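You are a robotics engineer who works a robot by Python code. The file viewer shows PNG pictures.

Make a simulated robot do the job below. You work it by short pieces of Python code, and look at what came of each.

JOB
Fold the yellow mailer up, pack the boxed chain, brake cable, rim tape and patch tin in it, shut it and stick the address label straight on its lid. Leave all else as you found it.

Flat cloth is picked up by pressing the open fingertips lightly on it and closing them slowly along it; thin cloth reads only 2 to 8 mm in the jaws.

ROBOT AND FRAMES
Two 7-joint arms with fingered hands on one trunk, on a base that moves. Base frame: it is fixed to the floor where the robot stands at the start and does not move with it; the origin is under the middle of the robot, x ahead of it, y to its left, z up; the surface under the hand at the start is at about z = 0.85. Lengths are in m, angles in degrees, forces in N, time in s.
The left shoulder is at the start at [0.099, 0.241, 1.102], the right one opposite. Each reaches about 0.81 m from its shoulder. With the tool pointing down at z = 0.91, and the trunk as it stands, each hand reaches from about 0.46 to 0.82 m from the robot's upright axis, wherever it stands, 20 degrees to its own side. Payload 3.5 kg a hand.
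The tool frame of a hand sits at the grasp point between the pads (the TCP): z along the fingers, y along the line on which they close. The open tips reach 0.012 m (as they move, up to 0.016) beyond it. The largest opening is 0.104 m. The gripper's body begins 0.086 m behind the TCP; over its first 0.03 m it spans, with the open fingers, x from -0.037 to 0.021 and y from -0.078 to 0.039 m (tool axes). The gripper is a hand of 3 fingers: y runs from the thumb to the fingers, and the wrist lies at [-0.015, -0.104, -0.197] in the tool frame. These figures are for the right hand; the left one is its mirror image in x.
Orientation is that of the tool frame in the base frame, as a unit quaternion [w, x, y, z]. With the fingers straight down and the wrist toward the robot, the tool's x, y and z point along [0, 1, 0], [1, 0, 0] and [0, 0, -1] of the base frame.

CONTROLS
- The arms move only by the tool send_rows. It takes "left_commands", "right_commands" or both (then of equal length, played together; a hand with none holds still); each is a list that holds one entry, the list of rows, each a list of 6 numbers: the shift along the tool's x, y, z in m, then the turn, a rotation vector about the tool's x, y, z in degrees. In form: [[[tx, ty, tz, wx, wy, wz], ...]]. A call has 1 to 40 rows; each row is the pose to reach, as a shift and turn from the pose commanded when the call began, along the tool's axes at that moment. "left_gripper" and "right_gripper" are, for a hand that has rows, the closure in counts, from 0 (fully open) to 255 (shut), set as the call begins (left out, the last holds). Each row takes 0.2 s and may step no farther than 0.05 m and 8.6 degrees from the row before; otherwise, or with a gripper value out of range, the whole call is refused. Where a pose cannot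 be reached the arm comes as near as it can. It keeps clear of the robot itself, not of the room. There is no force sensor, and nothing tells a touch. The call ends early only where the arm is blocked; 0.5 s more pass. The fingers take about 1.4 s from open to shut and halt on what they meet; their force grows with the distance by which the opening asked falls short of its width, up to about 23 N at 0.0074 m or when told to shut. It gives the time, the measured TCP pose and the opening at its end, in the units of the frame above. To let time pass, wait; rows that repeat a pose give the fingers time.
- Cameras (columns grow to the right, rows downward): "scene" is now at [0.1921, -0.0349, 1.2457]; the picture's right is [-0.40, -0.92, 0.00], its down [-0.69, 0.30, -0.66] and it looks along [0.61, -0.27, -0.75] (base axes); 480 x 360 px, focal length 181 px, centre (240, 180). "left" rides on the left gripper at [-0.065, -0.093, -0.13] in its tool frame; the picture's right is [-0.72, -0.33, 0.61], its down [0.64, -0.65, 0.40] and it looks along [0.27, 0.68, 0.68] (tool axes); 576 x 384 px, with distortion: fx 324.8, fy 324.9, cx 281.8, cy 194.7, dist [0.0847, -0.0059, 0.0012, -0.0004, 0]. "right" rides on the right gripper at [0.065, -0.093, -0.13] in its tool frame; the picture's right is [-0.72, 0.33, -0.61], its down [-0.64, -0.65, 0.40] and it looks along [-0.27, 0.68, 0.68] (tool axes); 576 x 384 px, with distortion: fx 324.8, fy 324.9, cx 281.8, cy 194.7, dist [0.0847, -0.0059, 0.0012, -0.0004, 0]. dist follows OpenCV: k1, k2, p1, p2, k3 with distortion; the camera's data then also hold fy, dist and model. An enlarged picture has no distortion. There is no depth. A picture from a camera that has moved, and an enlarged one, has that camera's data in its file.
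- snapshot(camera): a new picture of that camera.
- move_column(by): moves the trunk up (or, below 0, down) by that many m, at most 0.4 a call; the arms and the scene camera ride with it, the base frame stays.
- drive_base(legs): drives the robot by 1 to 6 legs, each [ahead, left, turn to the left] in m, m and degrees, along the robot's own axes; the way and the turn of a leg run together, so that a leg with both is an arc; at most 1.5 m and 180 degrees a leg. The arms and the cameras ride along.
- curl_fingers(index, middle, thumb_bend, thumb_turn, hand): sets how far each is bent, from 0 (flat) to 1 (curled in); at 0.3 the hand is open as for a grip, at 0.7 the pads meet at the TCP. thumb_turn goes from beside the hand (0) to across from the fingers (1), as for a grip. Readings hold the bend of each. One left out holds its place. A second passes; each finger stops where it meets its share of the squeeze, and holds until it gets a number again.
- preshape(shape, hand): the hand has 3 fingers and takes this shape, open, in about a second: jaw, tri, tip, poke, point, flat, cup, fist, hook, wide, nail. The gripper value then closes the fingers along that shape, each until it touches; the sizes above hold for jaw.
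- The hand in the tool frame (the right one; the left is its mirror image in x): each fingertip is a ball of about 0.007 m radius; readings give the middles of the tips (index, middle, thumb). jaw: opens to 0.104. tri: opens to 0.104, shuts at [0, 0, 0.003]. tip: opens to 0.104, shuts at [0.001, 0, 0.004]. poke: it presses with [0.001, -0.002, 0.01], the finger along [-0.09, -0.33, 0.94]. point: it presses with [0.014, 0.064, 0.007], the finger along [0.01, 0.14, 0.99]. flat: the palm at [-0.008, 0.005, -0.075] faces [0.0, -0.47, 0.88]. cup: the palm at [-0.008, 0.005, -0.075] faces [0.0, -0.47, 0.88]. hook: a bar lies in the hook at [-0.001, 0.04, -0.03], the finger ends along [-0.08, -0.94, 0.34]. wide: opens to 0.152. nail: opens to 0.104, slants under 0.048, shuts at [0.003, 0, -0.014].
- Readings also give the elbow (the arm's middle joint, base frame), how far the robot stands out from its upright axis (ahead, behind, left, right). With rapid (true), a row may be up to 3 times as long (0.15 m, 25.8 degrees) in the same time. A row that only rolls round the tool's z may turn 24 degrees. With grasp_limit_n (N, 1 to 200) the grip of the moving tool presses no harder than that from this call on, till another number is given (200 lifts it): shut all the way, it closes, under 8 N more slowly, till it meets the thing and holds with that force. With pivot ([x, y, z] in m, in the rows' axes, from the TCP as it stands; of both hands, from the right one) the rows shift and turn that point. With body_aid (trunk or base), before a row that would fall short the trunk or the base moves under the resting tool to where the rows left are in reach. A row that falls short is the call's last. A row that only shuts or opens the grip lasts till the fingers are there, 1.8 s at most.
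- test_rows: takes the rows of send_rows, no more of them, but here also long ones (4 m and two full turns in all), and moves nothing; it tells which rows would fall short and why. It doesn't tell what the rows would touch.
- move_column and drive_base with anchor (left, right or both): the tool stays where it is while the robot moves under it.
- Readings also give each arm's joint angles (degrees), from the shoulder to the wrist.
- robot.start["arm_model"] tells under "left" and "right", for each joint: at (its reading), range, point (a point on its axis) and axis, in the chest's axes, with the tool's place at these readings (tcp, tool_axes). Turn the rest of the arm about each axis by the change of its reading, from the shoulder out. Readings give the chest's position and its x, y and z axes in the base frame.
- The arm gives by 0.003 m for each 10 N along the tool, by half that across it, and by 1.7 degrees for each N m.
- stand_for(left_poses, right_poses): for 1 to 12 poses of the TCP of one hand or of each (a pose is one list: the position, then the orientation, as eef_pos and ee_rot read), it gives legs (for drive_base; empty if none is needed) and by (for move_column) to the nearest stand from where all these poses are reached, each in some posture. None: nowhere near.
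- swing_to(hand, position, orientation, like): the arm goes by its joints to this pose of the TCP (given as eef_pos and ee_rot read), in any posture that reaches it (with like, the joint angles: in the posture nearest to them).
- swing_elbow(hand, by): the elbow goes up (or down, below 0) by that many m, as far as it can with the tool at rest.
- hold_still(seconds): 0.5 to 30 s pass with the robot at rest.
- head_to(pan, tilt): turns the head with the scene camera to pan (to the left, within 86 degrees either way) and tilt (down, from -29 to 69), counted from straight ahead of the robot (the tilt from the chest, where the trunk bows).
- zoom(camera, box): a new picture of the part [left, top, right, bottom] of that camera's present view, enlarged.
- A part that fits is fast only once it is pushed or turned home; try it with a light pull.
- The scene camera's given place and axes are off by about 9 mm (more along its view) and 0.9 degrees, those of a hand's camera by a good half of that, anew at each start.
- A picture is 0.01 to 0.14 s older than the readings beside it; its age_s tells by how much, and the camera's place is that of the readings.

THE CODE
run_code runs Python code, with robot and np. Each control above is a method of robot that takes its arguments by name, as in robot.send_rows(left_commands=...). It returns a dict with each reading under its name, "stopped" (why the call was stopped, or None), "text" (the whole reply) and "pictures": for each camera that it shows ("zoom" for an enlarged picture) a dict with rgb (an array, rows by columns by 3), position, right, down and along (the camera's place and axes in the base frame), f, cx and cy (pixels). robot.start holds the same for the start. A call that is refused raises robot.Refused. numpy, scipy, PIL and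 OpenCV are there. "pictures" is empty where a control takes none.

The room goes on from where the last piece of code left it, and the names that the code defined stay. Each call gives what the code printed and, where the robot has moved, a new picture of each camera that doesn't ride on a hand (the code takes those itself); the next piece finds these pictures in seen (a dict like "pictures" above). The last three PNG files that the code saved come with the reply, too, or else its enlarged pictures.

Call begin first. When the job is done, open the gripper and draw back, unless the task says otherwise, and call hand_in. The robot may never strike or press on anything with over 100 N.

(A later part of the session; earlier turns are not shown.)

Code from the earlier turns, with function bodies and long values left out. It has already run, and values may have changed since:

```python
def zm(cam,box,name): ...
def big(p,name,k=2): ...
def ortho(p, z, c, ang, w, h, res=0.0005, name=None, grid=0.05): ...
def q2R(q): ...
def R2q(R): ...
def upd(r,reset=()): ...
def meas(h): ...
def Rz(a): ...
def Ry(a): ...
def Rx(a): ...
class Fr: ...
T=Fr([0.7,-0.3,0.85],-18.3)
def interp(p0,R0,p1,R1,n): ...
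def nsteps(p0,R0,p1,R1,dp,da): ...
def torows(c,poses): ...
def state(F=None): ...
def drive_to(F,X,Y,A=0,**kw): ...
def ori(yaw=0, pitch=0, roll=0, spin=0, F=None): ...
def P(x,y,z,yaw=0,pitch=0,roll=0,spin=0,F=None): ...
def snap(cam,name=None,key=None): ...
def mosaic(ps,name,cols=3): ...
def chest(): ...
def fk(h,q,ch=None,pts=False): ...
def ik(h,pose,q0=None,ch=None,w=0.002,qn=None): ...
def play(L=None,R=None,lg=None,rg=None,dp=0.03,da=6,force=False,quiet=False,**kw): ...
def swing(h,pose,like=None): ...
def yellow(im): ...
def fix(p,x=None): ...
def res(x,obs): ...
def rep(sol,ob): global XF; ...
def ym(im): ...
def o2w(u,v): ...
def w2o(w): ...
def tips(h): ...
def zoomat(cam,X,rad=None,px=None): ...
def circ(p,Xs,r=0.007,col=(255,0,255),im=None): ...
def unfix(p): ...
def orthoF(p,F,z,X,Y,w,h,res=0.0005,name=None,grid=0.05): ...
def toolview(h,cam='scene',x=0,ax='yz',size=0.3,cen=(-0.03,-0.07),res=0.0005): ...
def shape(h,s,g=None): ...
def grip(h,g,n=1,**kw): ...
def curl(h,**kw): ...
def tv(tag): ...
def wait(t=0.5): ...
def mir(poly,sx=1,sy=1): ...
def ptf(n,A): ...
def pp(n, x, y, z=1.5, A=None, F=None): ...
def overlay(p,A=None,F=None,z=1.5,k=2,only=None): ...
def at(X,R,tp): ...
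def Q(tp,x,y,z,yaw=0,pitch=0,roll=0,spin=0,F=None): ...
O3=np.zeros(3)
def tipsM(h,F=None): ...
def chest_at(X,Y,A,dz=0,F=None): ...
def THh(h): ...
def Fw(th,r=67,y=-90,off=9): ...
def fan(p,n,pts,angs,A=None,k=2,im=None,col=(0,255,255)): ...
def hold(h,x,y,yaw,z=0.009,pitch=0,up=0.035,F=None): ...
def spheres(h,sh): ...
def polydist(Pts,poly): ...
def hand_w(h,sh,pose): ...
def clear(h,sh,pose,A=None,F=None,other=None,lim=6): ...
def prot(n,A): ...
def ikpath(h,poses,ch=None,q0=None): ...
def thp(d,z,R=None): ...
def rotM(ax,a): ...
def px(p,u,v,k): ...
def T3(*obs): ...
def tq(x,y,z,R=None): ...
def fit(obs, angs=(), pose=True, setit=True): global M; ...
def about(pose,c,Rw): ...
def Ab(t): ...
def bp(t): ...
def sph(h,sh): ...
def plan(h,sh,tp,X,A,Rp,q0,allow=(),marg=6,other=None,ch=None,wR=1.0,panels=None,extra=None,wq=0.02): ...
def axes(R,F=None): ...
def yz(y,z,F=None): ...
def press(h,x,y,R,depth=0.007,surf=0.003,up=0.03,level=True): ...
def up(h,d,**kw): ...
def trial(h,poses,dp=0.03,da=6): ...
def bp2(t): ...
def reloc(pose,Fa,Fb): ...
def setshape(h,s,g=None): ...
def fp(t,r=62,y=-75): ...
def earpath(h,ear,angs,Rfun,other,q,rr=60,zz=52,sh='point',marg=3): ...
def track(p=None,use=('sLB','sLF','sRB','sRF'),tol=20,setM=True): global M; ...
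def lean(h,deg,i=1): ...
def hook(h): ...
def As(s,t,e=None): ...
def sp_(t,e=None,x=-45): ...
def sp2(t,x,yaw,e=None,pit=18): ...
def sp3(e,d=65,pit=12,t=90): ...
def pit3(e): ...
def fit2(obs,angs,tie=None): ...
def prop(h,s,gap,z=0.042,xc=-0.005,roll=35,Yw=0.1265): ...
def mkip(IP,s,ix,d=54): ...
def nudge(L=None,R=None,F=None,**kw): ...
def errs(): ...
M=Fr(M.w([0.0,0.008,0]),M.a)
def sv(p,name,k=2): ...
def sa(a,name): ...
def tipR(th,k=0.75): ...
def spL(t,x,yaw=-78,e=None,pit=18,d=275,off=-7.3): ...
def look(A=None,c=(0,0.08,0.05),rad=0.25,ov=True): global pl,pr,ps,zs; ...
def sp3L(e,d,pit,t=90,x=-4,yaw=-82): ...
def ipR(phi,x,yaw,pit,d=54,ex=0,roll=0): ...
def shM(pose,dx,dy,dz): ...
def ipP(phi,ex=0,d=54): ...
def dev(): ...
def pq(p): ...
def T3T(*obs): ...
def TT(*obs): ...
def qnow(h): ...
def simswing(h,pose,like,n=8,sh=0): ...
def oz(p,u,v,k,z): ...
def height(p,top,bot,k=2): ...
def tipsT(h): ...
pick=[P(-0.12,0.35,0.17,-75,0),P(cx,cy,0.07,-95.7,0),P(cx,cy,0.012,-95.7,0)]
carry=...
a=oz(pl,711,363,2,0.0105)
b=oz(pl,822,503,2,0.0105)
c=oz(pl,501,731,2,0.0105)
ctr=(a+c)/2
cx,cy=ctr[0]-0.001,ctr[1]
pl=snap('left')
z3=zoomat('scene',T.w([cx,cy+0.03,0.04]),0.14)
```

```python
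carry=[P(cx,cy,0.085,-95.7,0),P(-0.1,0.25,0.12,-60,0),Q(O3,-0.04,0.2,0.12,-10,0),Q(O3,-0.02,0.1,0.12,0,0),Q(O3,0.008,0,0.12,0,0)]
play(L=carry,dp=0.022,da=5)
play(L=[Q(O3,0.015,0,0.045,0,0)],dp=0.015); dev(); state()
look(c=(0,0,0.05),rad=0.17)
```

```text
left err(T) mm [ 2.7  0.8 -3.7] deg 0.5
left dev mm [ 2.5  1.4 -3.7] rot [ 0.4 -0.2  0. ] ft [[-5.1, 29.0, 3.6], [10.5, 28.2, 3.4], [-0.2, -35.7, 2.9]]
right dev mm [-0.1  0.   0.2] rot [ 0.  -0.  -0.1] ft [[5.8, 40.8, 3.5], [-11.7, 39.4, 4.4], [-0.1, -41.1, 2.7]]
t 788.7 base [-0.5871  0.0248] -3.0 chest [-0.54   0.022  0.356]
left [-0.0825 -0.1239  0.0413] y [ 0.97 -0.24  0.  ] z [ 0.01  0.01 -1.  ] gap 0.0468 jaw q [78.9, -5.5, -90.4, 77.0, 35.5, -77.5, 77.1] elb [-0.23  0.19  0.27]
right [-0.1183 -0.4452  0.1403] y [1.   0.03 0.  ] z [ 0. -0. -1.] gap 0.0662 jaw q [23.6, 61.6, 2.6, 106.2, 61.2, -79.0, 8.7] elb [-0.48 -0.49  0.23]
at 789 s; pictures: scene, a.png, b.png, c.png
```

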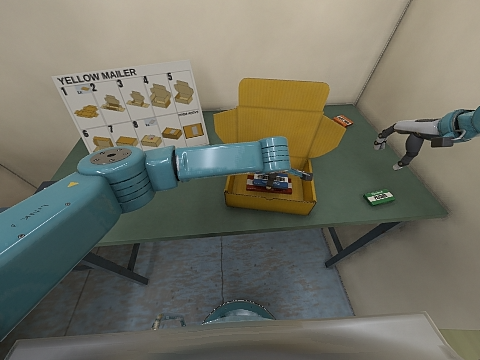

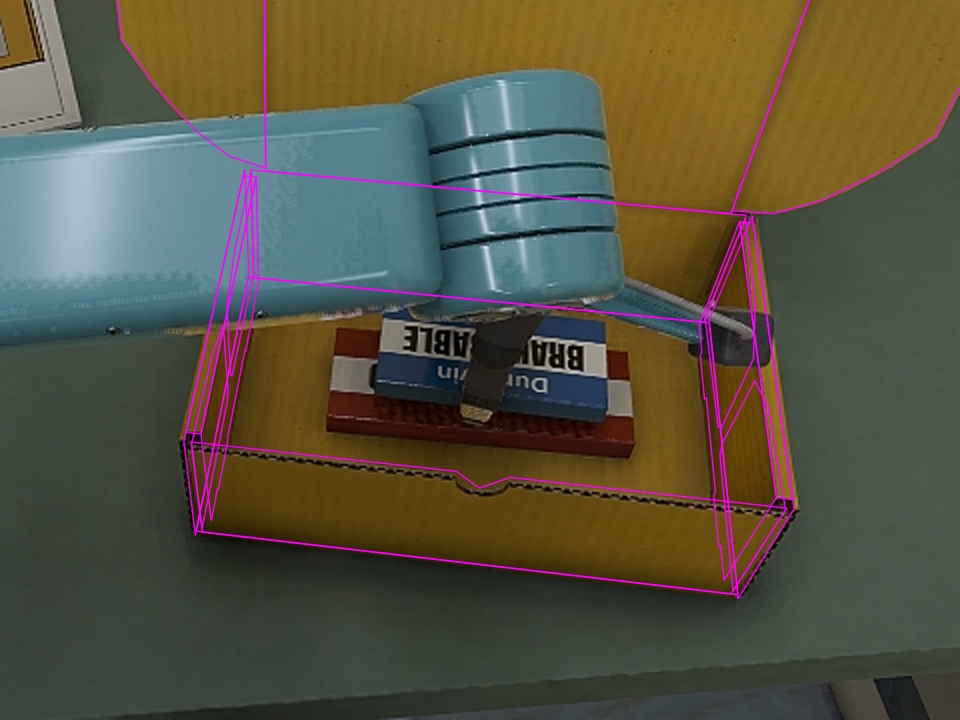

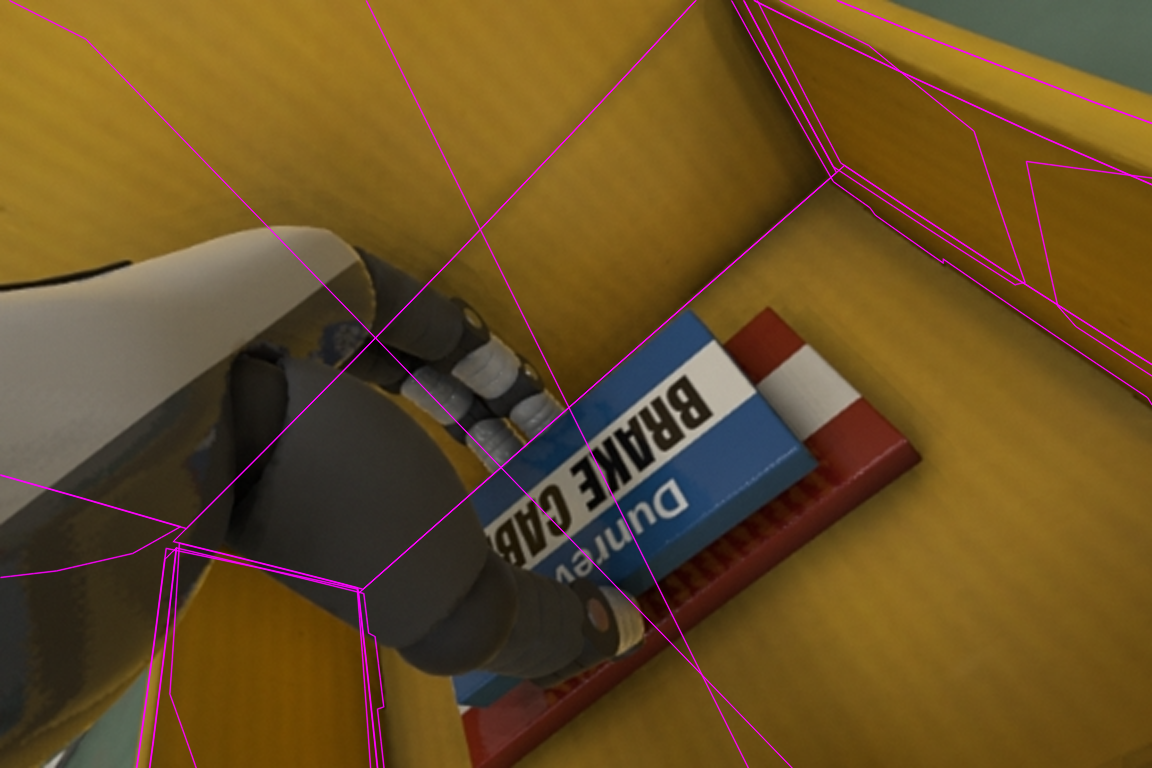

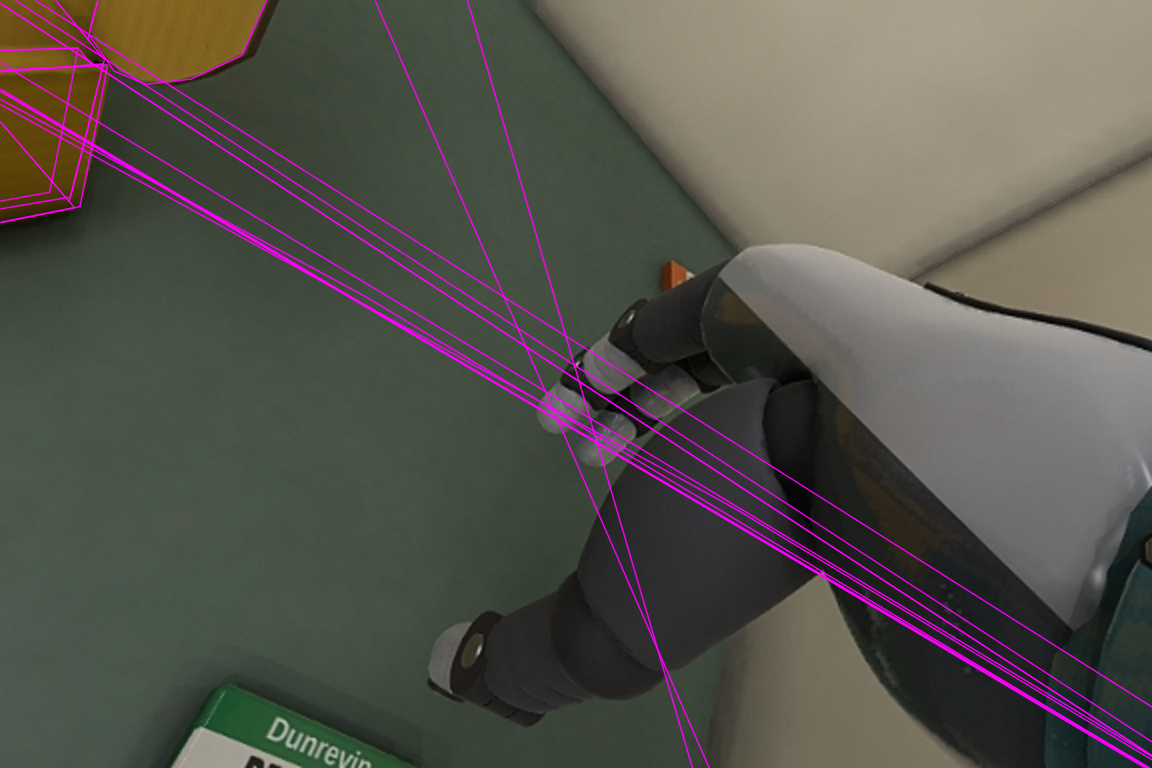

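```python
play(L=[Q(O3,0.014,0,0.0325,0,0)],dp=0.004,quiet=True); print(M.l(meas('left')[0]))
grip('left',95,n=2); print(tipsM('left'))
play(L=[Q(O3,0.012,0,0.06,0,0),Q(O3,0.0,0,0.12,0,0)],dp=0.02,quiet=True)
play(L=[Q(O3,-0.03,0.1,0.125,0,0),Q(O3,-0.05,0.22,0.14,-15,0),P(-0.12,0.28,0.17,-45,0)])
state()
look(c=(0,0,0.05),rad=0.17)
```

```text
[0.0161 0.0013 0.0313]
[[ 55.1  -4.4  27.3]
 [ 55.6  12.3  27.6]
 [-25.5   1.5  28.2]]
t 796.3 base [-0.5871  0.0248] -3.0 chest [-0.5413  0.022   0.3578]
left [-0.1173  0.2788  0.1701] y [ 0.71 -0.71 -0.  ] z [-0.  0. -1.] gap 0.067 jaw q [87.6, 76.5, -76.8, 119.4, 89.5, -57.4, 0.9] elb [-0.4   0.54  0.34]
right [-0.1183 -0.4453  0.1402] y [1.   0.03 0.  ] z [ 0. -0. -1.] gap 0.0662 jaw q [23.5, 61.6, 2.6, 106.2, 61.2, -78.9, 8.7] elb [-0.48 -0.49  0.23]
at 796 s; pictures: scene, a.png, b.png, c.png
```

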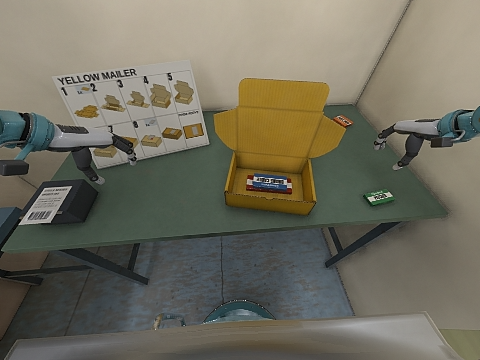

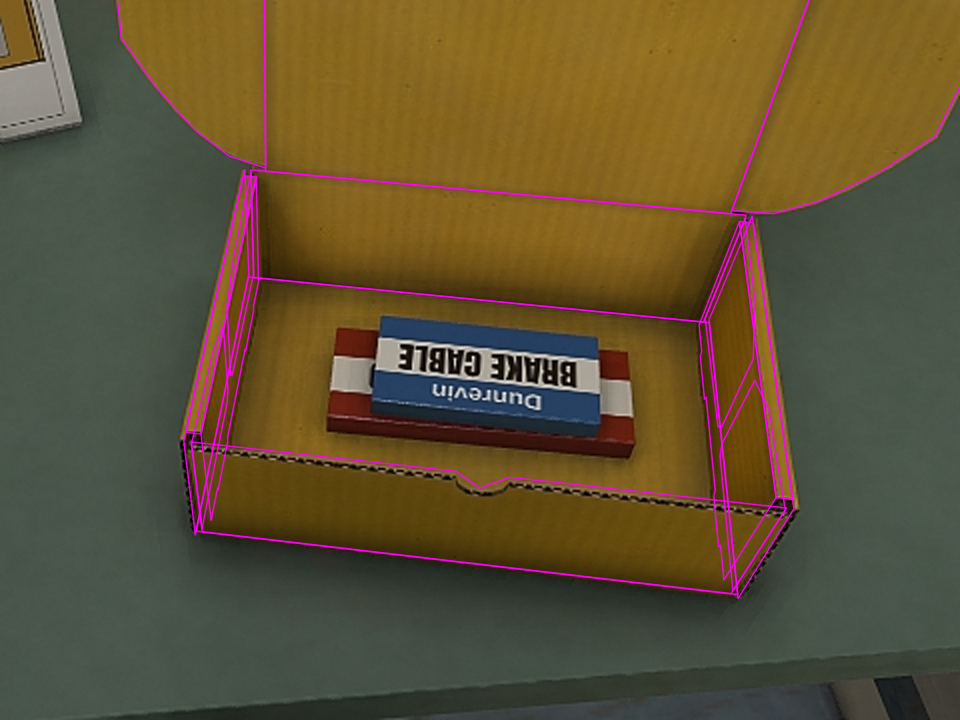

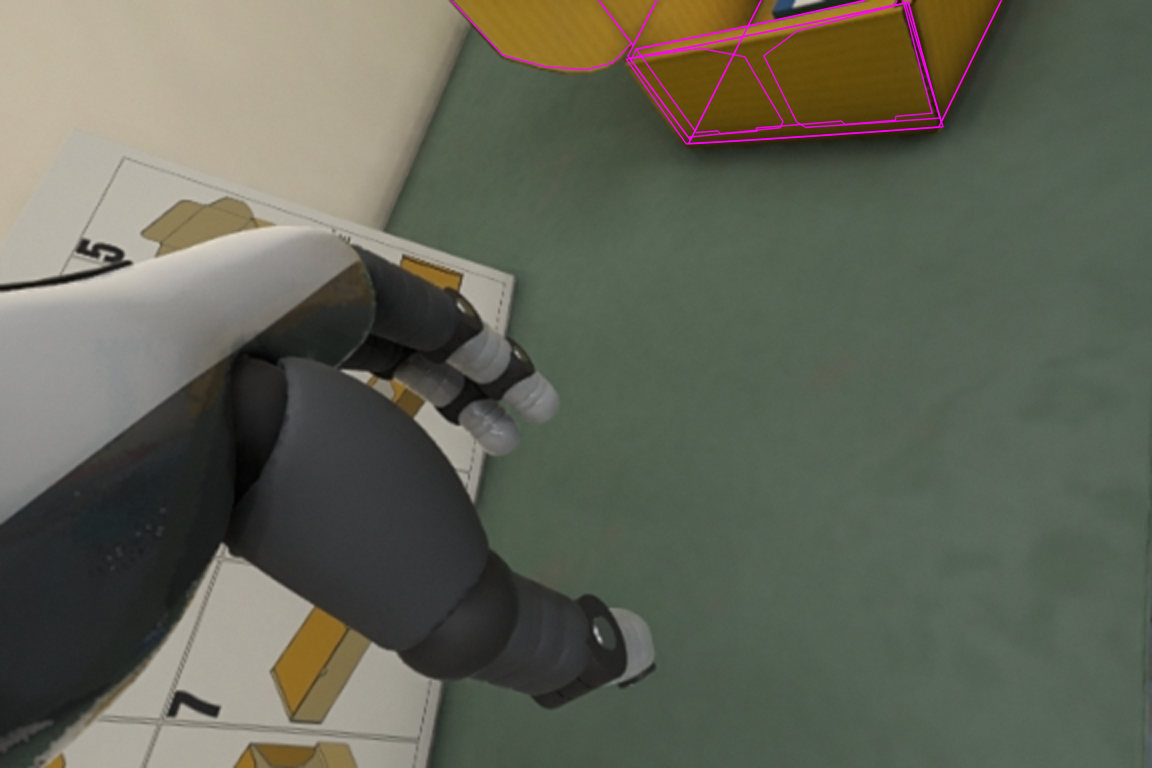

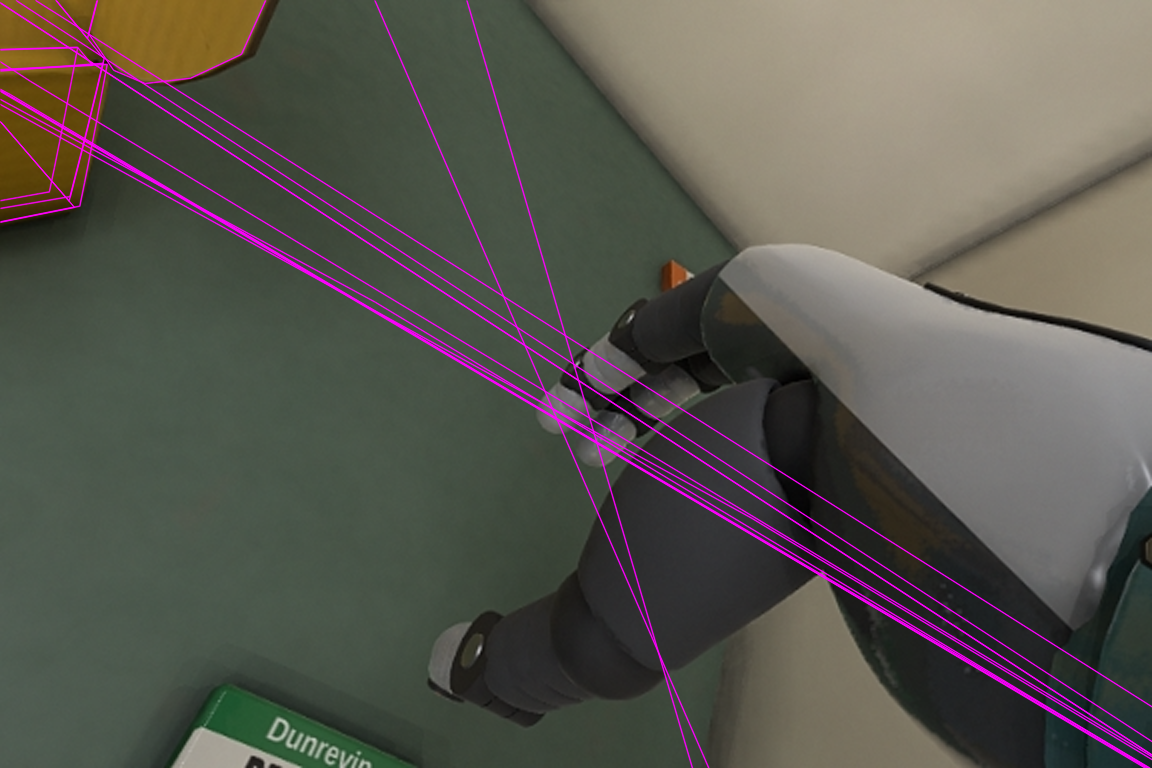

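```python
tg={'tapeW':P(0.238,-0.546,0.011,-69,0),'tapeWu':P(0.238,-0.546,0.08,-69,0),'tapeL':P(0.238,-0.546,0.011,21,0),'tapeLu':P(0.238,-0.546,0.08,21,0),'mid':P(0.05,-0.5,0.12,-10,0)}
for X,Y,A_,dz in [(-0.5,-0.08,20,-0.1),(-0.5,-0.1,28,-0.1),(-0.49,-0.12,20,-0.1),(-0.48,-0.12,28,-0.12)]:
    ch=chest_at(X,Y,A_,dz)
    s=f'{X,Y,A_,dz}: '
    for k,p in tg.items():
        q,ep,er,mg=ik('right',p,np.array([70,40,-40,40,50,-60,20.]),ch)
        el=T.l(fk('right',q,ch,pts=True)[2][3])
        s+=f'\n   {k} e={ep*1000:.0f}mm m={mg:.0f} q={np.round(q).astype(int).tolist()} elb={np.round(el,2).tolist()}'
    print(s)
```

```text
(-0.5, -0.08, 20, -0.1): 
   tapeW e=0mm m=40 q=[81, 58, -75, 42, 47, -73, 81] elb=[-0.09, -0.44, 0.25]
   tapeWu e=0mm m=35 q=[93, 61, -83, 48, 51, -80, 79] elb=[-0.09, -0.45, 0.29]
   tapeL e=3mm m=13 q=[73, 55, -17, 15, 68, -63, -58] elb=[-0.09, -0.45, 0.25]
   tapeLu e=0mm m=20 q=[81, 61, -38, 22, 81, -68, -49] elb=[-0.1, -0.46, 0.27]
   mid e=0mm m=28 q=[-26, 61, 60, 116, 59, -84, 27] elb=[-0.3, -0.56, 0.2]
(-0.5, -0.1, 28, -0.1): 
   tapeW e=0mm m=41 q=[75, 73, -74, 56, 51, -74, 88] elb=[-0.09, -0.47, 0.26]
   tapeWu e=0mm m=33 q=[89, 77, -81, 60, 52, -82, 84] elb=[-0.09, -0.48, 0.29]
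   tapeL e=0mm m=34 q=[41, 68, -3, 36, 82, -64, -47] elb=[-0.11, -0.48, 0.22]
   tapeLu e=0mm m=40 q=[46, 76, -14, 42, 88, -67, -40] elb=[-0.11, -0.5, 0.26]
   mid e=0mm m=24 q=[-33, 51, 74, 120, 58, -89, 24] elb=[-0.29, -0.55, 0.17]
(-0.49, -0.12, 20, -0.1): 
   tapeW e=0mm m=37 q=[83, 60, -82, 55, 49, -78, 91] elb=[-0.09, -0.49, 0.26]
   tapeWu e=0mm m=31 q=[96, 63, -89, 59, 53, -84, 88] elb=[-0.09, -0.5, 0.29]
   tapeL e=0mm m=42 q=[54, 63, -23, 44, 81, -61, -37] elb=[-0.12, -0.52, 0.22]
   tapeLu e=0mm m=47 q=[66, 70, -38, 49, 87, -64, -31] elb=[-0.13, -0.54, 0.25]
   mid e=0mm m=21 q=[-28, 62, 58, 123, 57, -86, 36] elb=[-0.29, -0.6, 0.2]
(-0.48, -0.12, 28, -0.12): 
   tapeW e=0mm m=35 q=[78, 80, -77, 71, 52, -80, 94] elb=[-0.08, -0.51, 0.26]
   tapeWu e=0mm m=27 q=[94, 82, -83, 73, 52, -88, 89] elb=[-0.09, -0.52, 0.28]
   tapeL e=0mm m=53 q=[11, 72, 17, 57, 86, -62, -33] elb=[-0.13, -0.53, 0.2]
   tapeLu e=0mm m=49 q=[6, 80, 22, 60, 90, -66, -29] elb=[-0.13, -0.54, 0.24]
   mid e=0mm m=17 q=[-36, 50, 80, 127, 61, -92, 28] elb=[-0.28, -0.57, 0.16]
at 796 s; pictures: none, as the robot has not moved
```

```python
play(R=[P(0.0,-0.48,0.14,-12,0)]); state()
drive_to(T,-0.545,-0.025,8,anchor='right'); state()
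play(R=[P(0.11,-0.5,0.13,-40,0)]); state()
```

```text
t 797.7 base [-0.5871  0.0248] -3.0 chest [-0.5414  0.022   0.3578]
left [-0.1173  0.2787  0.1699] y [ 0.71 -0.71 -0.  ] z [-0.  0. -1.] gap 0.067 jaw q [87.7, 76.4, -76.8, 119.4, 89.3, -57.6, 1.2] elb [-0.39  0.54  0.35]
right [-0.0015 -0.4793  0.141 ] y [ 0.98 -0.21 -0.  ] z [-0. -0. -1.] gap 0.0662 jaw q [56.2, 46.2, -18.0, 74.6, 43.0, -79.0, 9.2] elb [-0.36 -0.44  0.24]
t 801.5 base [-0.5429 -0.0248] 8.1 chest [-0.4985 -0.0215  0.3586]
left [-0.1324  0.3124  0.169 ] y [ 0.83 -0.56 -0.  ] z [-0. -0. -1.] gap 0.067 jaw q [87.6, 76.4, -76.8, 119.4, 89.3, -57.5, 1.2] elb [-0.45  0.52  0.34]
right [ 0.0004 -0.4806  0.1415] y [ 0.98 -0.21  0.  ] z [ 0.  0. -1.] gap 0.0662 jaw q [15.1, 64.2, 11.3, 104.2, 50.9, -80.8, 26.6] elb [-0.36 -0.52  0.23]
right err(T) mm [-2.8  1.3 -0.2] deg 0.4
t 803.1 base [-0.5429 -0.0248] 8.1 chest [-0.4987 -0.0215  0.3587]
left [-0.1326  0.3123  0.1692] y [ 0.83 -0.56 -0.  ] z [-0. -0. -1.] gap 0.067 jaw q [87.6, 76.4, -76.8, 119.4, 89.3, -57.5, 1.2] elb [-0.45  0.52  0.34]
right [ 0.1072 -0.4987  0.1298] y [ 0.77 -0.64 -0.01] z [-0.  0. -1.] gap 0.0658 jaw q [54.5, 48.1, -17.0, 72.7, 24.2, -86.2, 41.2] elb [-0.25 -0.45  0.23]
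at 803 s; pictures: scene
```

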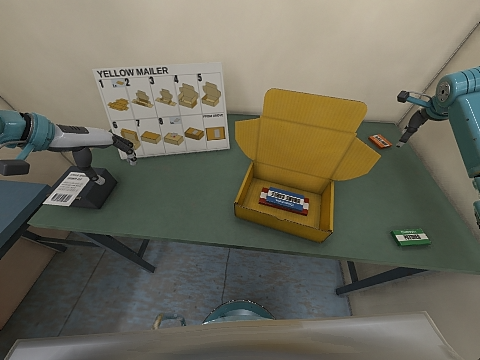

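```python
drive_to(T,-0.505,-0.075,20,anchor='right'); state()
r=robot.move_column(by=-0.05,anchor='both'); upd(r,('left','right')); print(r['stopped']); state()
cx,cy=0.238,-0.546
rows=trial('right',[P(0.2,-0.535,0.1,-65,0),P(cx,cy,0.06,-69,0),P(cx,cy,0.01,-69,0)])
```

```text
t 807.0 base [-0.5052 -0.0799] 19.9 chest [-0.462  -0.0626  0.3567]
left [-0.1746  0.3394  0.1696] y [ 0.93 -0.37 -0.  ] z [-0.  0. -1.] gap 0.067 jaw q [87.8, 76.5, -76.7, 119.5, 89.4, -57.7, 1.2] elb [-0.54  0.47  0.34]
right [ 0.1074 -0.4979  0.1304] y [ 0.77 -0.64 -0.  ] z [-0.  0. -1.] gap 0.0658 jaw q [12.2, 63.9, 14.4, 101.2, 33.7, -93.6, 56.3] elb [-0.23 -0.53  0.23]
None
t 808.4 base [-0.5051 -0.0798] 19.9 chest [-0.4462 -0.0572  0.3066]
left [-0.1748  0.3396  0.1701] y [ 0.93 -0.37 -0.  ] z [-0.  0. -1.] gap 0.067 jaw q [95.4, 77.8, -71.7, 121.7, 94.9, -65.4, 2.9] elb [-0.52  0.48  0.31]
right [ 0.1084 -0.4967  0.1308] y [ 0.77 -0.64 -0.  ] z [-0.  0. -1.] gap 0.0658 jaw q [14.4, 68.0, 20.5, 104.5, 38.7, -100.0, 55.1] elb [-0.22 -0.53  0.2 ]
8 every row is in reach
at 808 s; pictures: scene
```

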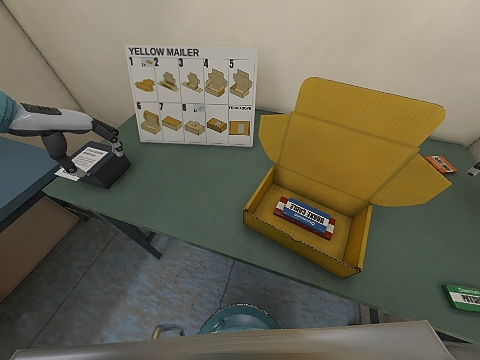

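```python
play(R=[P(0.2,-0.535,0.1,-65,0),P(cx,cy,0.06,-69,0)],rg=70)
play(R=[P(cx,cy,0.035,-69,0)],dp=0.012)
state(); print(tipsT('right'))
pr=snap('right'); z1=zoomat('scene',T.w([cx,cy,0.02]),0.09)
sv(pr,'a.png',2); sv(z1,'b.png',2)
```

```text
right err(T) mm [-0.4 -0.  -3.2] deg 0.2
t 811.5 base [-0.5051 -0.0798] 19.9 chest [-0.4463 -0.0569  0.3062]
left [-0.175   0.3396  0.1696] y [ 0.93 -0.37 -0.  ] z [-0.  0. -1.] gap 0.067 jaw q [95.3, 77.8, -71.8, 121.7, 94.8, -65.3, 2.8] elb [-0.52  0.48  0.31]
right [ 0.2376 -0.546   0.0318] y [ 0.36 -0.93 -0.  ] z [-0. -0. -1.] gap 0.0762 jaw q [68.4, 47.1, -21.4, 38.4, 9.0, -80.9, 64.3] elb [-0.09 -0.41  0.21]
[[ 259.6 -585.    28.4]
 [ 243.9 -592.5   28.1]
 [ 220.4 -504.2   28.1]]
at 811 s; pictures: scene, a.png, b.png
```

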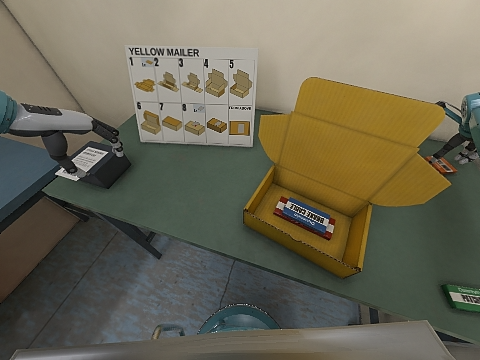

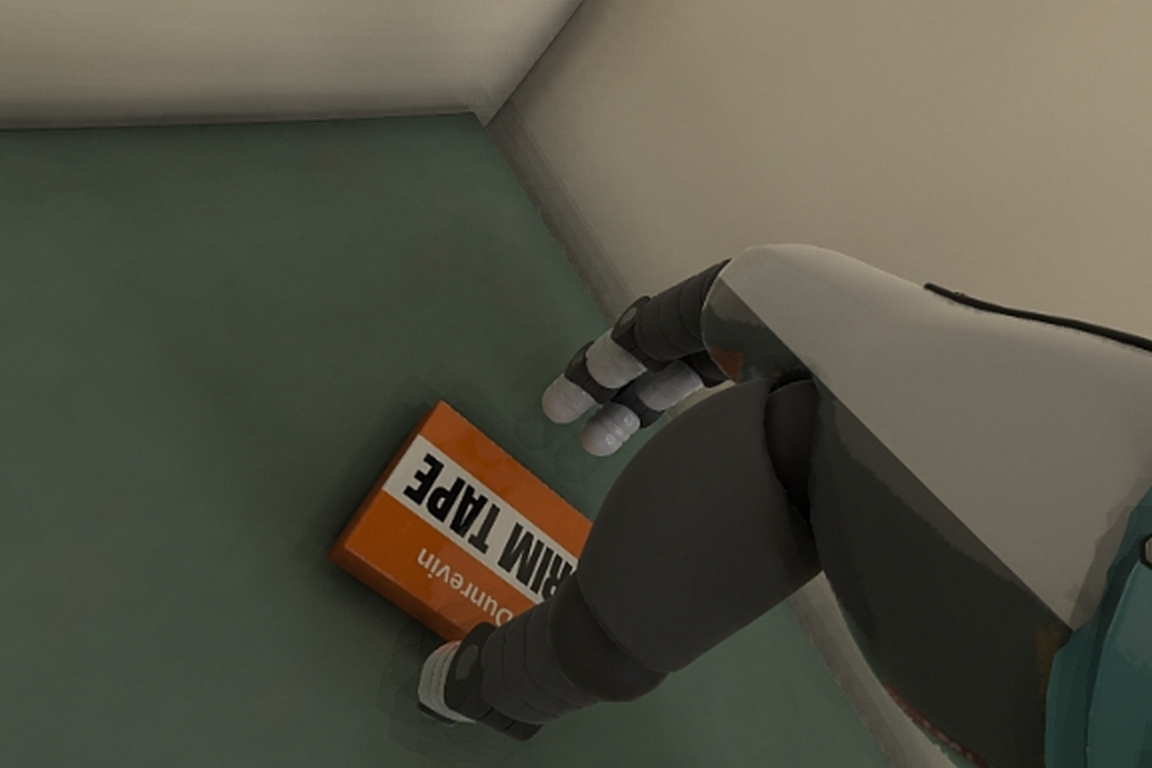

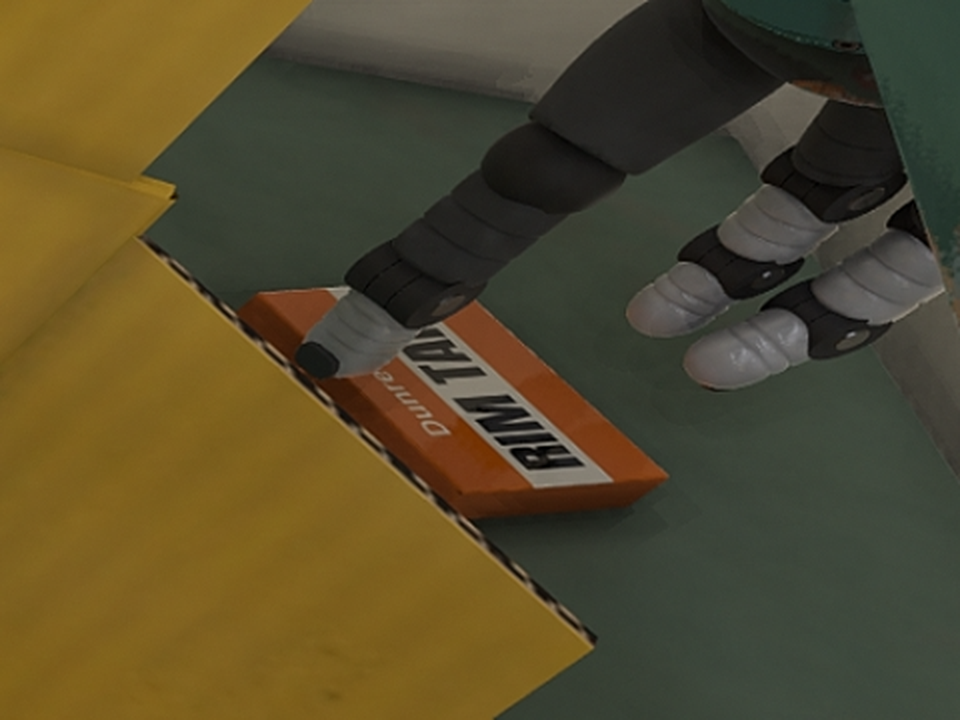

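```python
a=oz(pr,441,401,2,0.009); b=oz(pr,342,546,2,0.009); c=oz(z1,670,478,2,0.009); d=oz(z1,462,494,2,0.009); e=oz(z1,258,293,2,0.009)
print(height(z1,(670,478),(634,505)),height(pr,(342,546),(329,559)))
u=np.array([np.cos(np.radians(21)),np.sin(np.radians(21)),0]); ctr=(a+b)/2-0.0355*u; print(ctr,(c+e)/2)
cx,cy=ctr[0]+0.001,ctr[1]
play(R=[P(cx,cy,0.022,-69,0)],rg=85,dp=0.008,quiet=True)
play(R=[P(cx,cy,0.0125,-69,0)],dp=0.004,quiet=True)
print(tipsT('right')); dev()
```

```text
[ 282.2 -554.8    9. ]
[ 263.3 -506.9    9. ]
[ 219.1 -584.9    9. ]
[ 198.4 -534.2    9. ]
[ 262.8 -508.1    9. ]
9.8 9.4
[ 0.2396 -0.5436  0.009 ] [ 0.241  -0.5465  0.009 ]
[[ 259.9 -580.5    7.6]
 [ 245.  -587.9    8. ]
 [ 224.5 -505.8    8.6]]
left dev mm [-0.1  0.  -0.5] rot [0. 0. 0.] ft [[-5.7, 39.2, 4.3], [11.0, 39.7, 4.1], [0.3, -41.4, 3.2]]
right dev mm [-0.2 -1.1 -0.9] rot [0.  0.  0.2] ft [[5.5, 40.6, 4.0], [-11.1, 42.1, 3.6], [-0.6, -41.9, 3.0]]
at 813 s; pictures: scene
```

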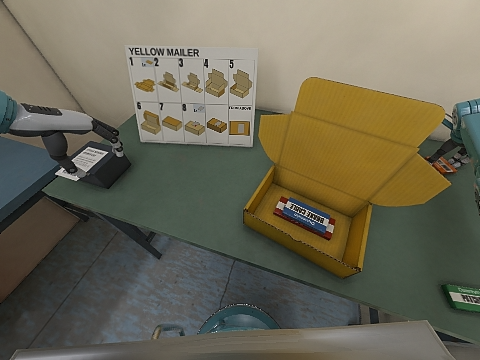

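```python
play(R=[P(cx,cy,0.0112,-69,0)],dp=0.004,quiet=True)
print(tipsT('right'))
grip('right',255,n=3,grasp_limit_n=12)
print(tipsT('right')); dev()
play(R=[P(cx,cy,0.05,-69,0)],dp=0.007,quiet=True)
state(); print(tipsT('right'))
pr=snap('right'); z1=zoomat('scene',T.w([cx,cy,0.03]),0.09)
sv(pr,'a.png',2); sv(z1,'b.png',2)
```

```text
[[ 260.  -580.5    7.5]
 [ 245.  -587.9    7.9]
 [ 224.5 -505.8    8.1]]
[[ 258.  -574.4    8.4]
 [ 240.8 -576.6    7.4]
 [ 226.7 -510.1    7.6]]
left dev mm [-0.6 -0.7 -1.4] rot [0. 0. 0.] ft [[-5.7, 39.2, 4.3], [11.0, 39.7, 4.1], [0.3, -41.4, 3.2]]
right dev mm [ 0.1 -1.   0.3] rot [-0.2 -0.1  0.2] ft [[5.6, 34.2, 3.2], [-11.2, 30.0, 4.2], [-0.4, -37.1, 3.8]]
t 816.3 base [-0.5052 -0.0799] 19.9 chest [-0.4463 -0.0569  0.3062]
left [-0.1753  0.3389  0.1687] y [ 0.93 -0.37 -0.  ] z [-0.  0. -1.] gap 0.067 jaw q [95.3, 77.8, -71.8, 121.7, 94.8, -65.3, 2.8] elb [-0.52  0.48  0.31]
right [ 0.2404 -0.5429  0.0492] y [ 0.36 -0.93 -0.  ] z [-0. -0. -1.] gap 0.0471 jaw q [70.1, 47.2, -21.1, 39.5, 8.3, -83.1, 63.4] elb [-0.09 -0.41  0.22]
[[ 255.8 -567.8   45.6]
 [ 241.  -573.8   44.5]
 [ 227.7 -509.2   46.6]]
at 816 s; pictures: scene, a.png, b.png
```

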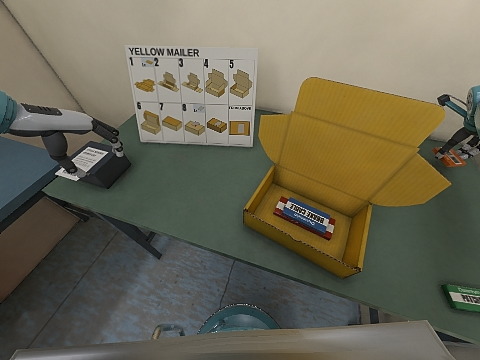

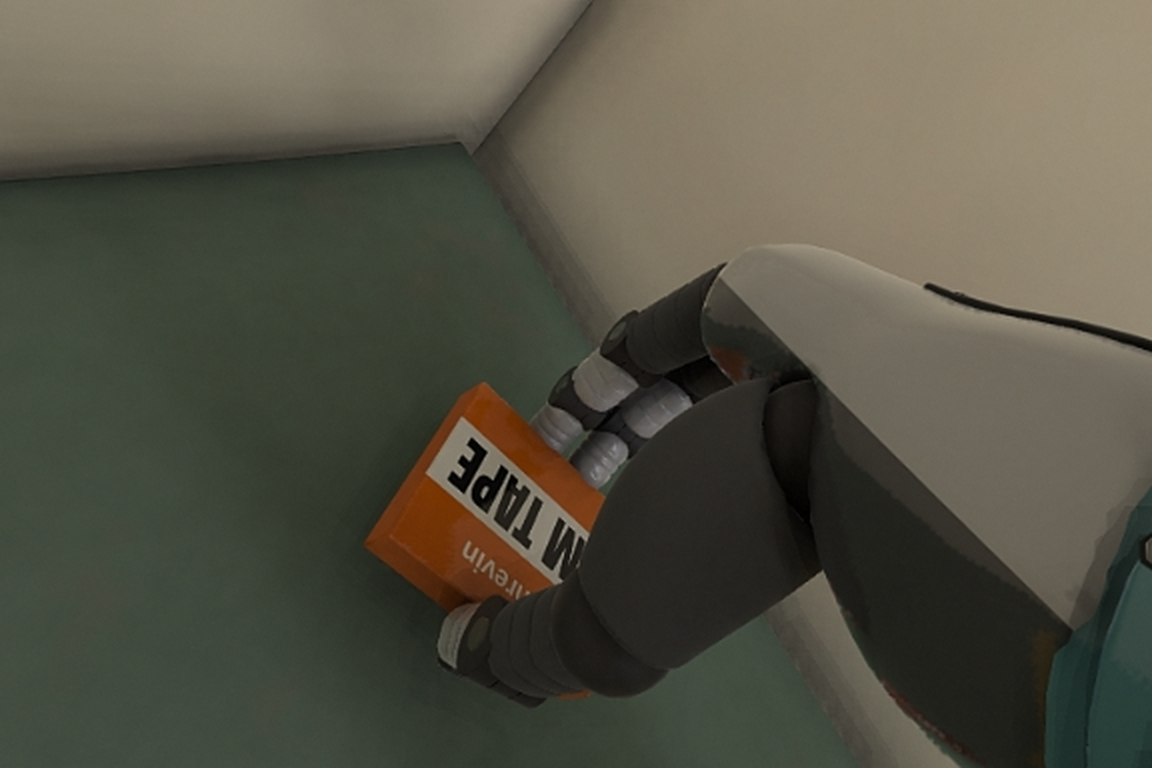

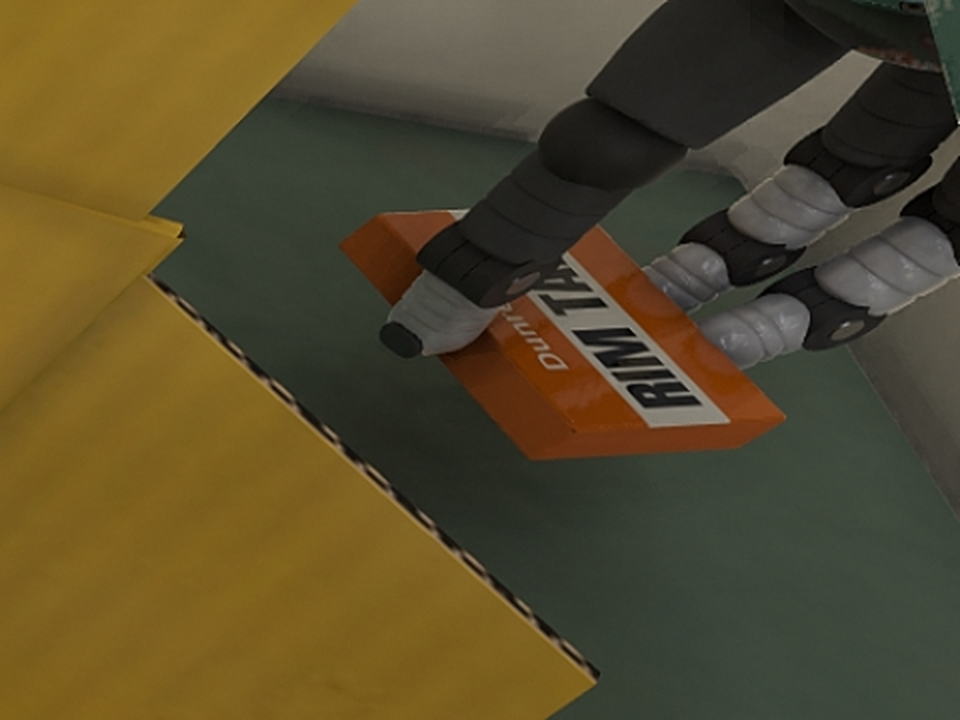

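```python
play(R=[P(0.22,-0.54,0.08,-65,0),P(0.12,-0.5,0.085,-40,0)],dp=0.02,quiet=True)
r=robot.move_column(by=0.05); upd(r,('left','right')); print(r['stopped'])
drive_to(T,-0.545,-0.025,8,anchor='right'); state()
play(R=[P(-0.01,-0.48,0.12,-12,0)],dp=0.02,quiet=True)
drive_to(T,-0.625,-0.015,0,anchor='right'); state()
path=[P(-0.1,-0.46,0.12,-5,0),Q(O3,-0.03,-0.24,0.12,5,0),Q(O3,-0.02,-0.1,0.12,0,0),Q(O3,0.008,0.0,0.12,0,0)]
rows=trial('right',path+[Q(O3,0.014,0,0.03,0,0)])
```

```text
None
t 823.5 base [-0.5419 -0.0283] 8.0 chest [-0.4987 -0.0191  0.3566]
left [-0.1339  0.3154  0.2179] y [ 0.83 -0.56 -0.  ] z [-0.  0. -1.] gap 0.067 jaw q [66.8, 70.0, -41.0, 118.2, 89.1, -75.5, 2.1] elb [-0.44  0.51  0.31]
right [ 0.1207 -0.5012  0.1336] y [ 0.76 -0.65  0.  ] z [ 0.  0. -1.] gap 0.0472 jaw q [57.0, 44.1, -13.1, 68.1, 18.9, -85.6, 37.1] elb [-0.23 -0.43  0.23]
t 828.9 base [-0.6224 -0.0112] -0.1 chest [-0.5791 -0.0132  0.3548]
left [-0.1696  0.2655  0.2191] y [ 0.74 -0.67 -0.  ] z [-0.  0. -1.] gap 0.067 jaw q [66.9, 69.9, -41.0, 118.2, 89.1, -75.5, 2.1] elb [-0.44  0.5   0.31]
right [-0.0116 -0.4813  0.1218] y [ 0.98 -0.21 -0.  ] z [-0. -0. -1.] gap 0.0464 jaw q [53.8, 42.8, -14.5, 74.8, 37.4, -79.4, 10.8] elb [-0.38 -0.46  0.22]
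13 every row is in reach
at 829 s; pictures: scene
```

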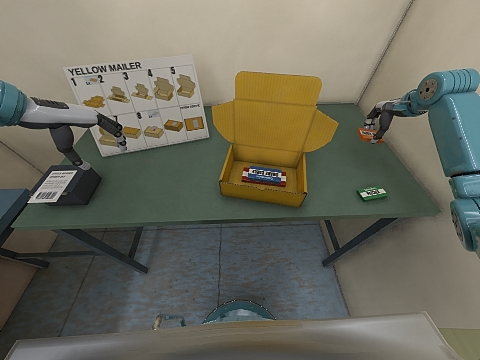

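```python
play(R=path,dp=0.022,quiet=True)
play(R=[Q(O3,0.016,0,0.052,0,0)],dp=0.015,quiet=True); print(M.l(meas('right')[0])); state()
look(c=(0,0,0.05),rad=0.17,ov=False)
```

```text
[ 0.0147 -0.0026  0.0546]
t 836.3 base [-0.6224 -0.0112] 0.0 chest [-0.5793 -0.0131  0.355 ]
left [-0.17    0.2659  0.2191] y [ 0.74 -0.67 -0.  ] z [-0.  0. -1.] gap 0.067 jaw q [66.8, 70.0, -41.0, 118.2, 89.1, -75.4, 2.0] elb [-0.44  0.5   0.31]
right [-0.0861 -0.127   0.0546] y [ 0.97 -0.23  0.  ] z [ 0.  0. -1.] gap 0.0469 jaw q [46.9, 15.3, -44.6, 103.0, 7.7, -100.0, 56.4] elb [-0.36 -0.31  0.14]
at 836 s; pictures: scene, a.png, b.png, c.png
```

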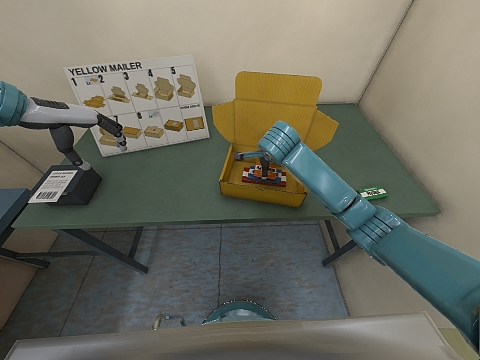

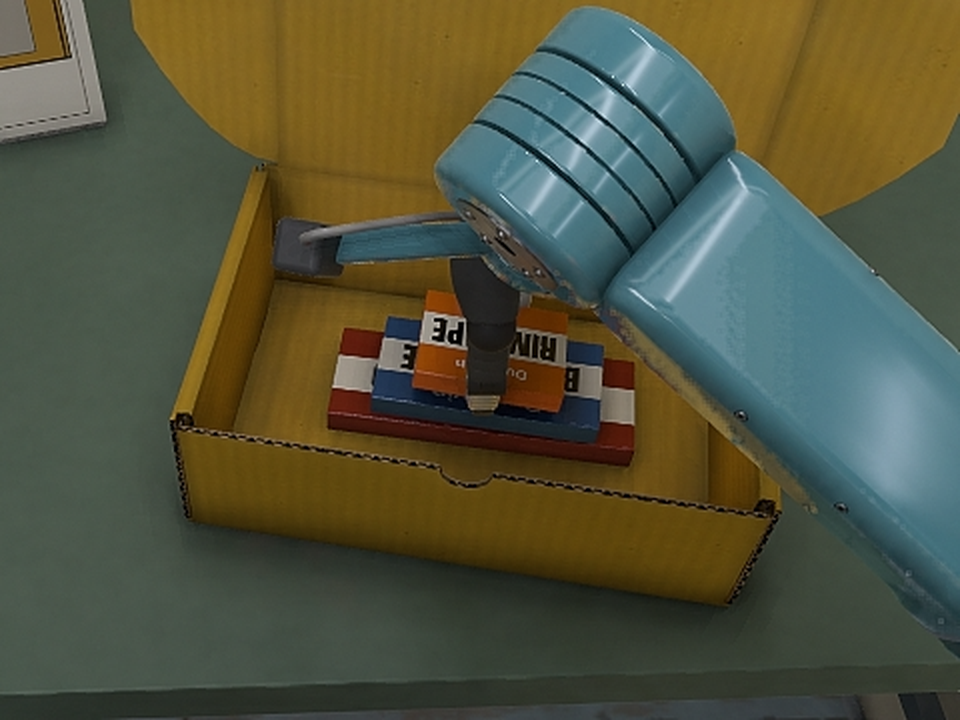

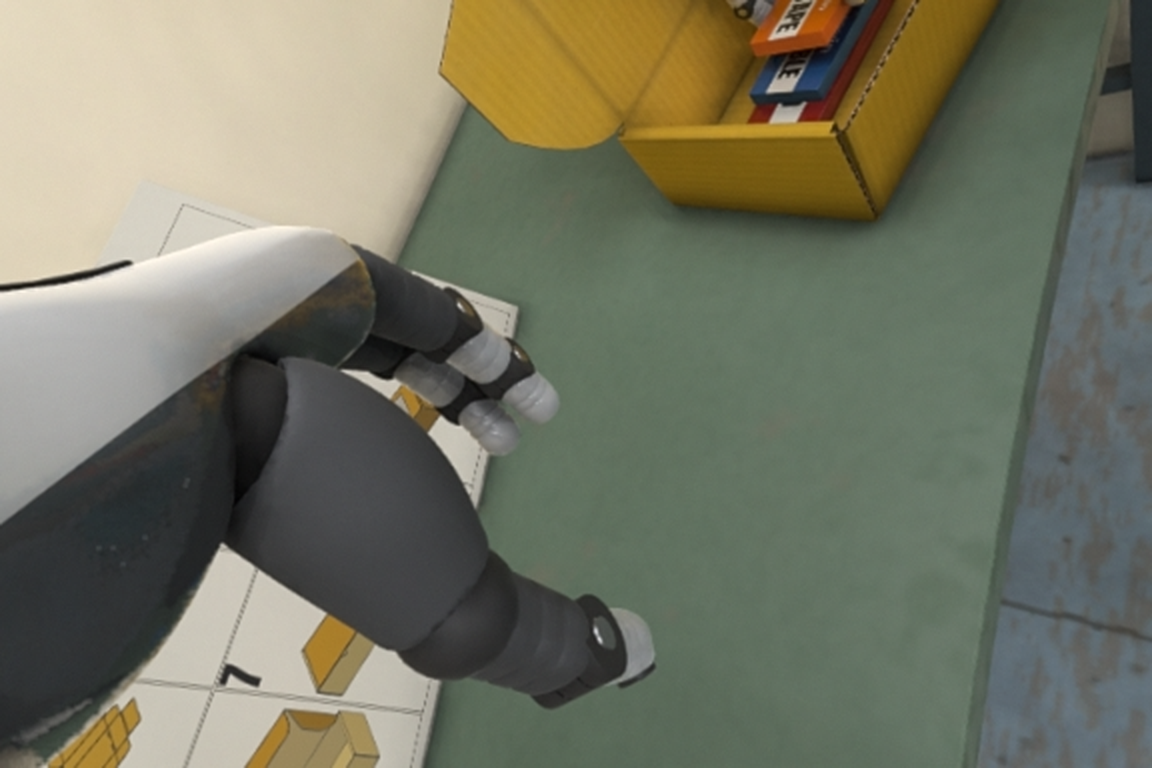

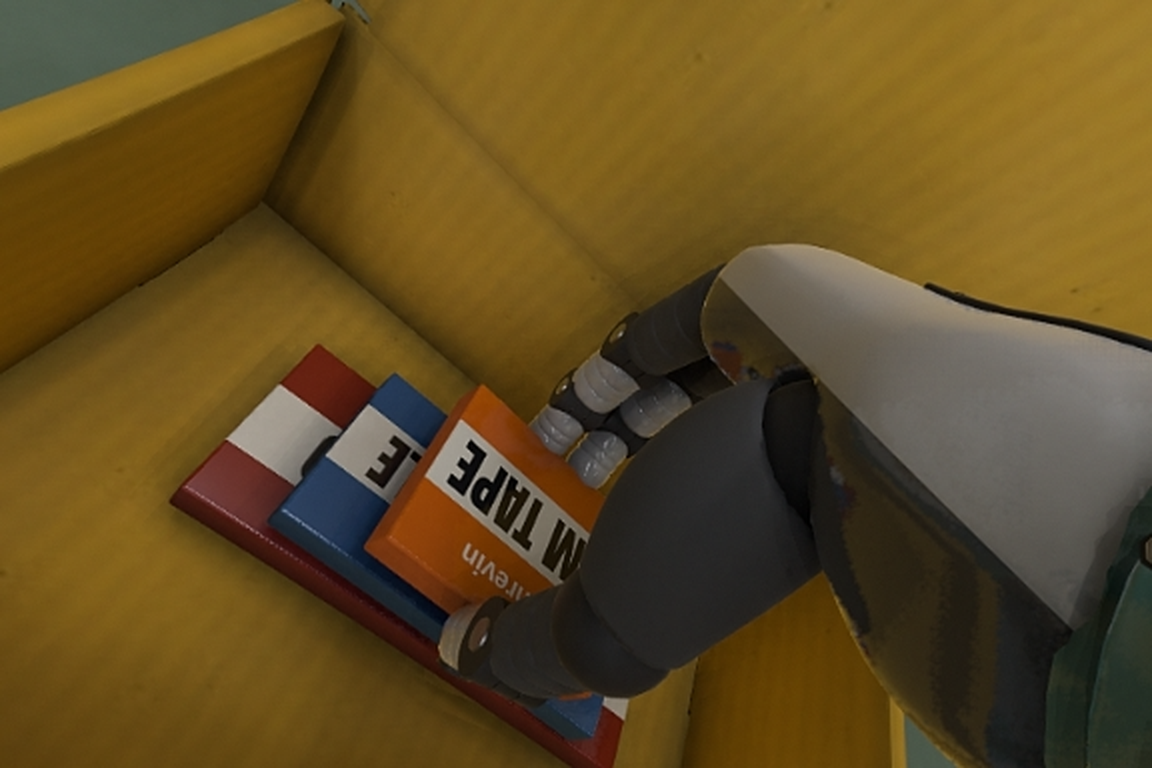

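```python
play(R=[Q(O3,0.0175,0.002,0.037,0,0)],dp=0.004,quiet=True); print(M.l(meas('right')[0]))
grip('right',95,n=2); print(tipsM('right'))
play(R=[Q(O3,0.015,0,0.07,0,0),Q(O3,0.0,0,0.125,0,0)],dp=0.02,quiet=True)
pr0=snap('right')
play(R=[Q(O3,-0.03,-0.1,0.125,0,0),Q(O3,-0.045,-0.24,0.125,8,0),P(-0.16,-0.46,0.12,5,0),P(-0.175,-0.485,0.08,7,0)],quiet=True)
state()
pr=snap('right'); z2=zoomat('scene',T.w([-0.175,-0.47,0.01]),0.08); zs=zoomat('scene',M.w([0,0,0.05]),0.17)
sv(pr,'a.png',2); sv(z2,'b.png',2); sv(zs,'c.png',2)
```

```text
[ 0.0164 -0.0012  0.041 ]
[[ 56.3   6.1  34.7]
 [ 56.6 -11.3  34.7]
 [-25.1  -0.6  35.6]]
t 843.9 base [-0.6224 -0.0112] 0.0 chest [-0.579  -0.0135  0.3556]
left [-0.1706  0.2634  0.2192] y [ 0.74 -0.67 -0.  ] z [-0.  0. -1.] gap 0.067 jaw q [66.9, 70.0, -40.9, 118.2, 89.2, -75.5, 2.1] elb [-0.44  0.5   0.31]
right [-0.1766 -0.4868  0.0817] y [0.99 0.12 0.  ] z [ 0.  0. -1.] gap 0.0671 jaw q [-0.7, 61.5, 18.0, 107.4, 64.9, -68.5, 0.4] elb [-0.55 -0.52  0.21]
at 844 s; pictures: scene, a.png, b.png, c.png
```

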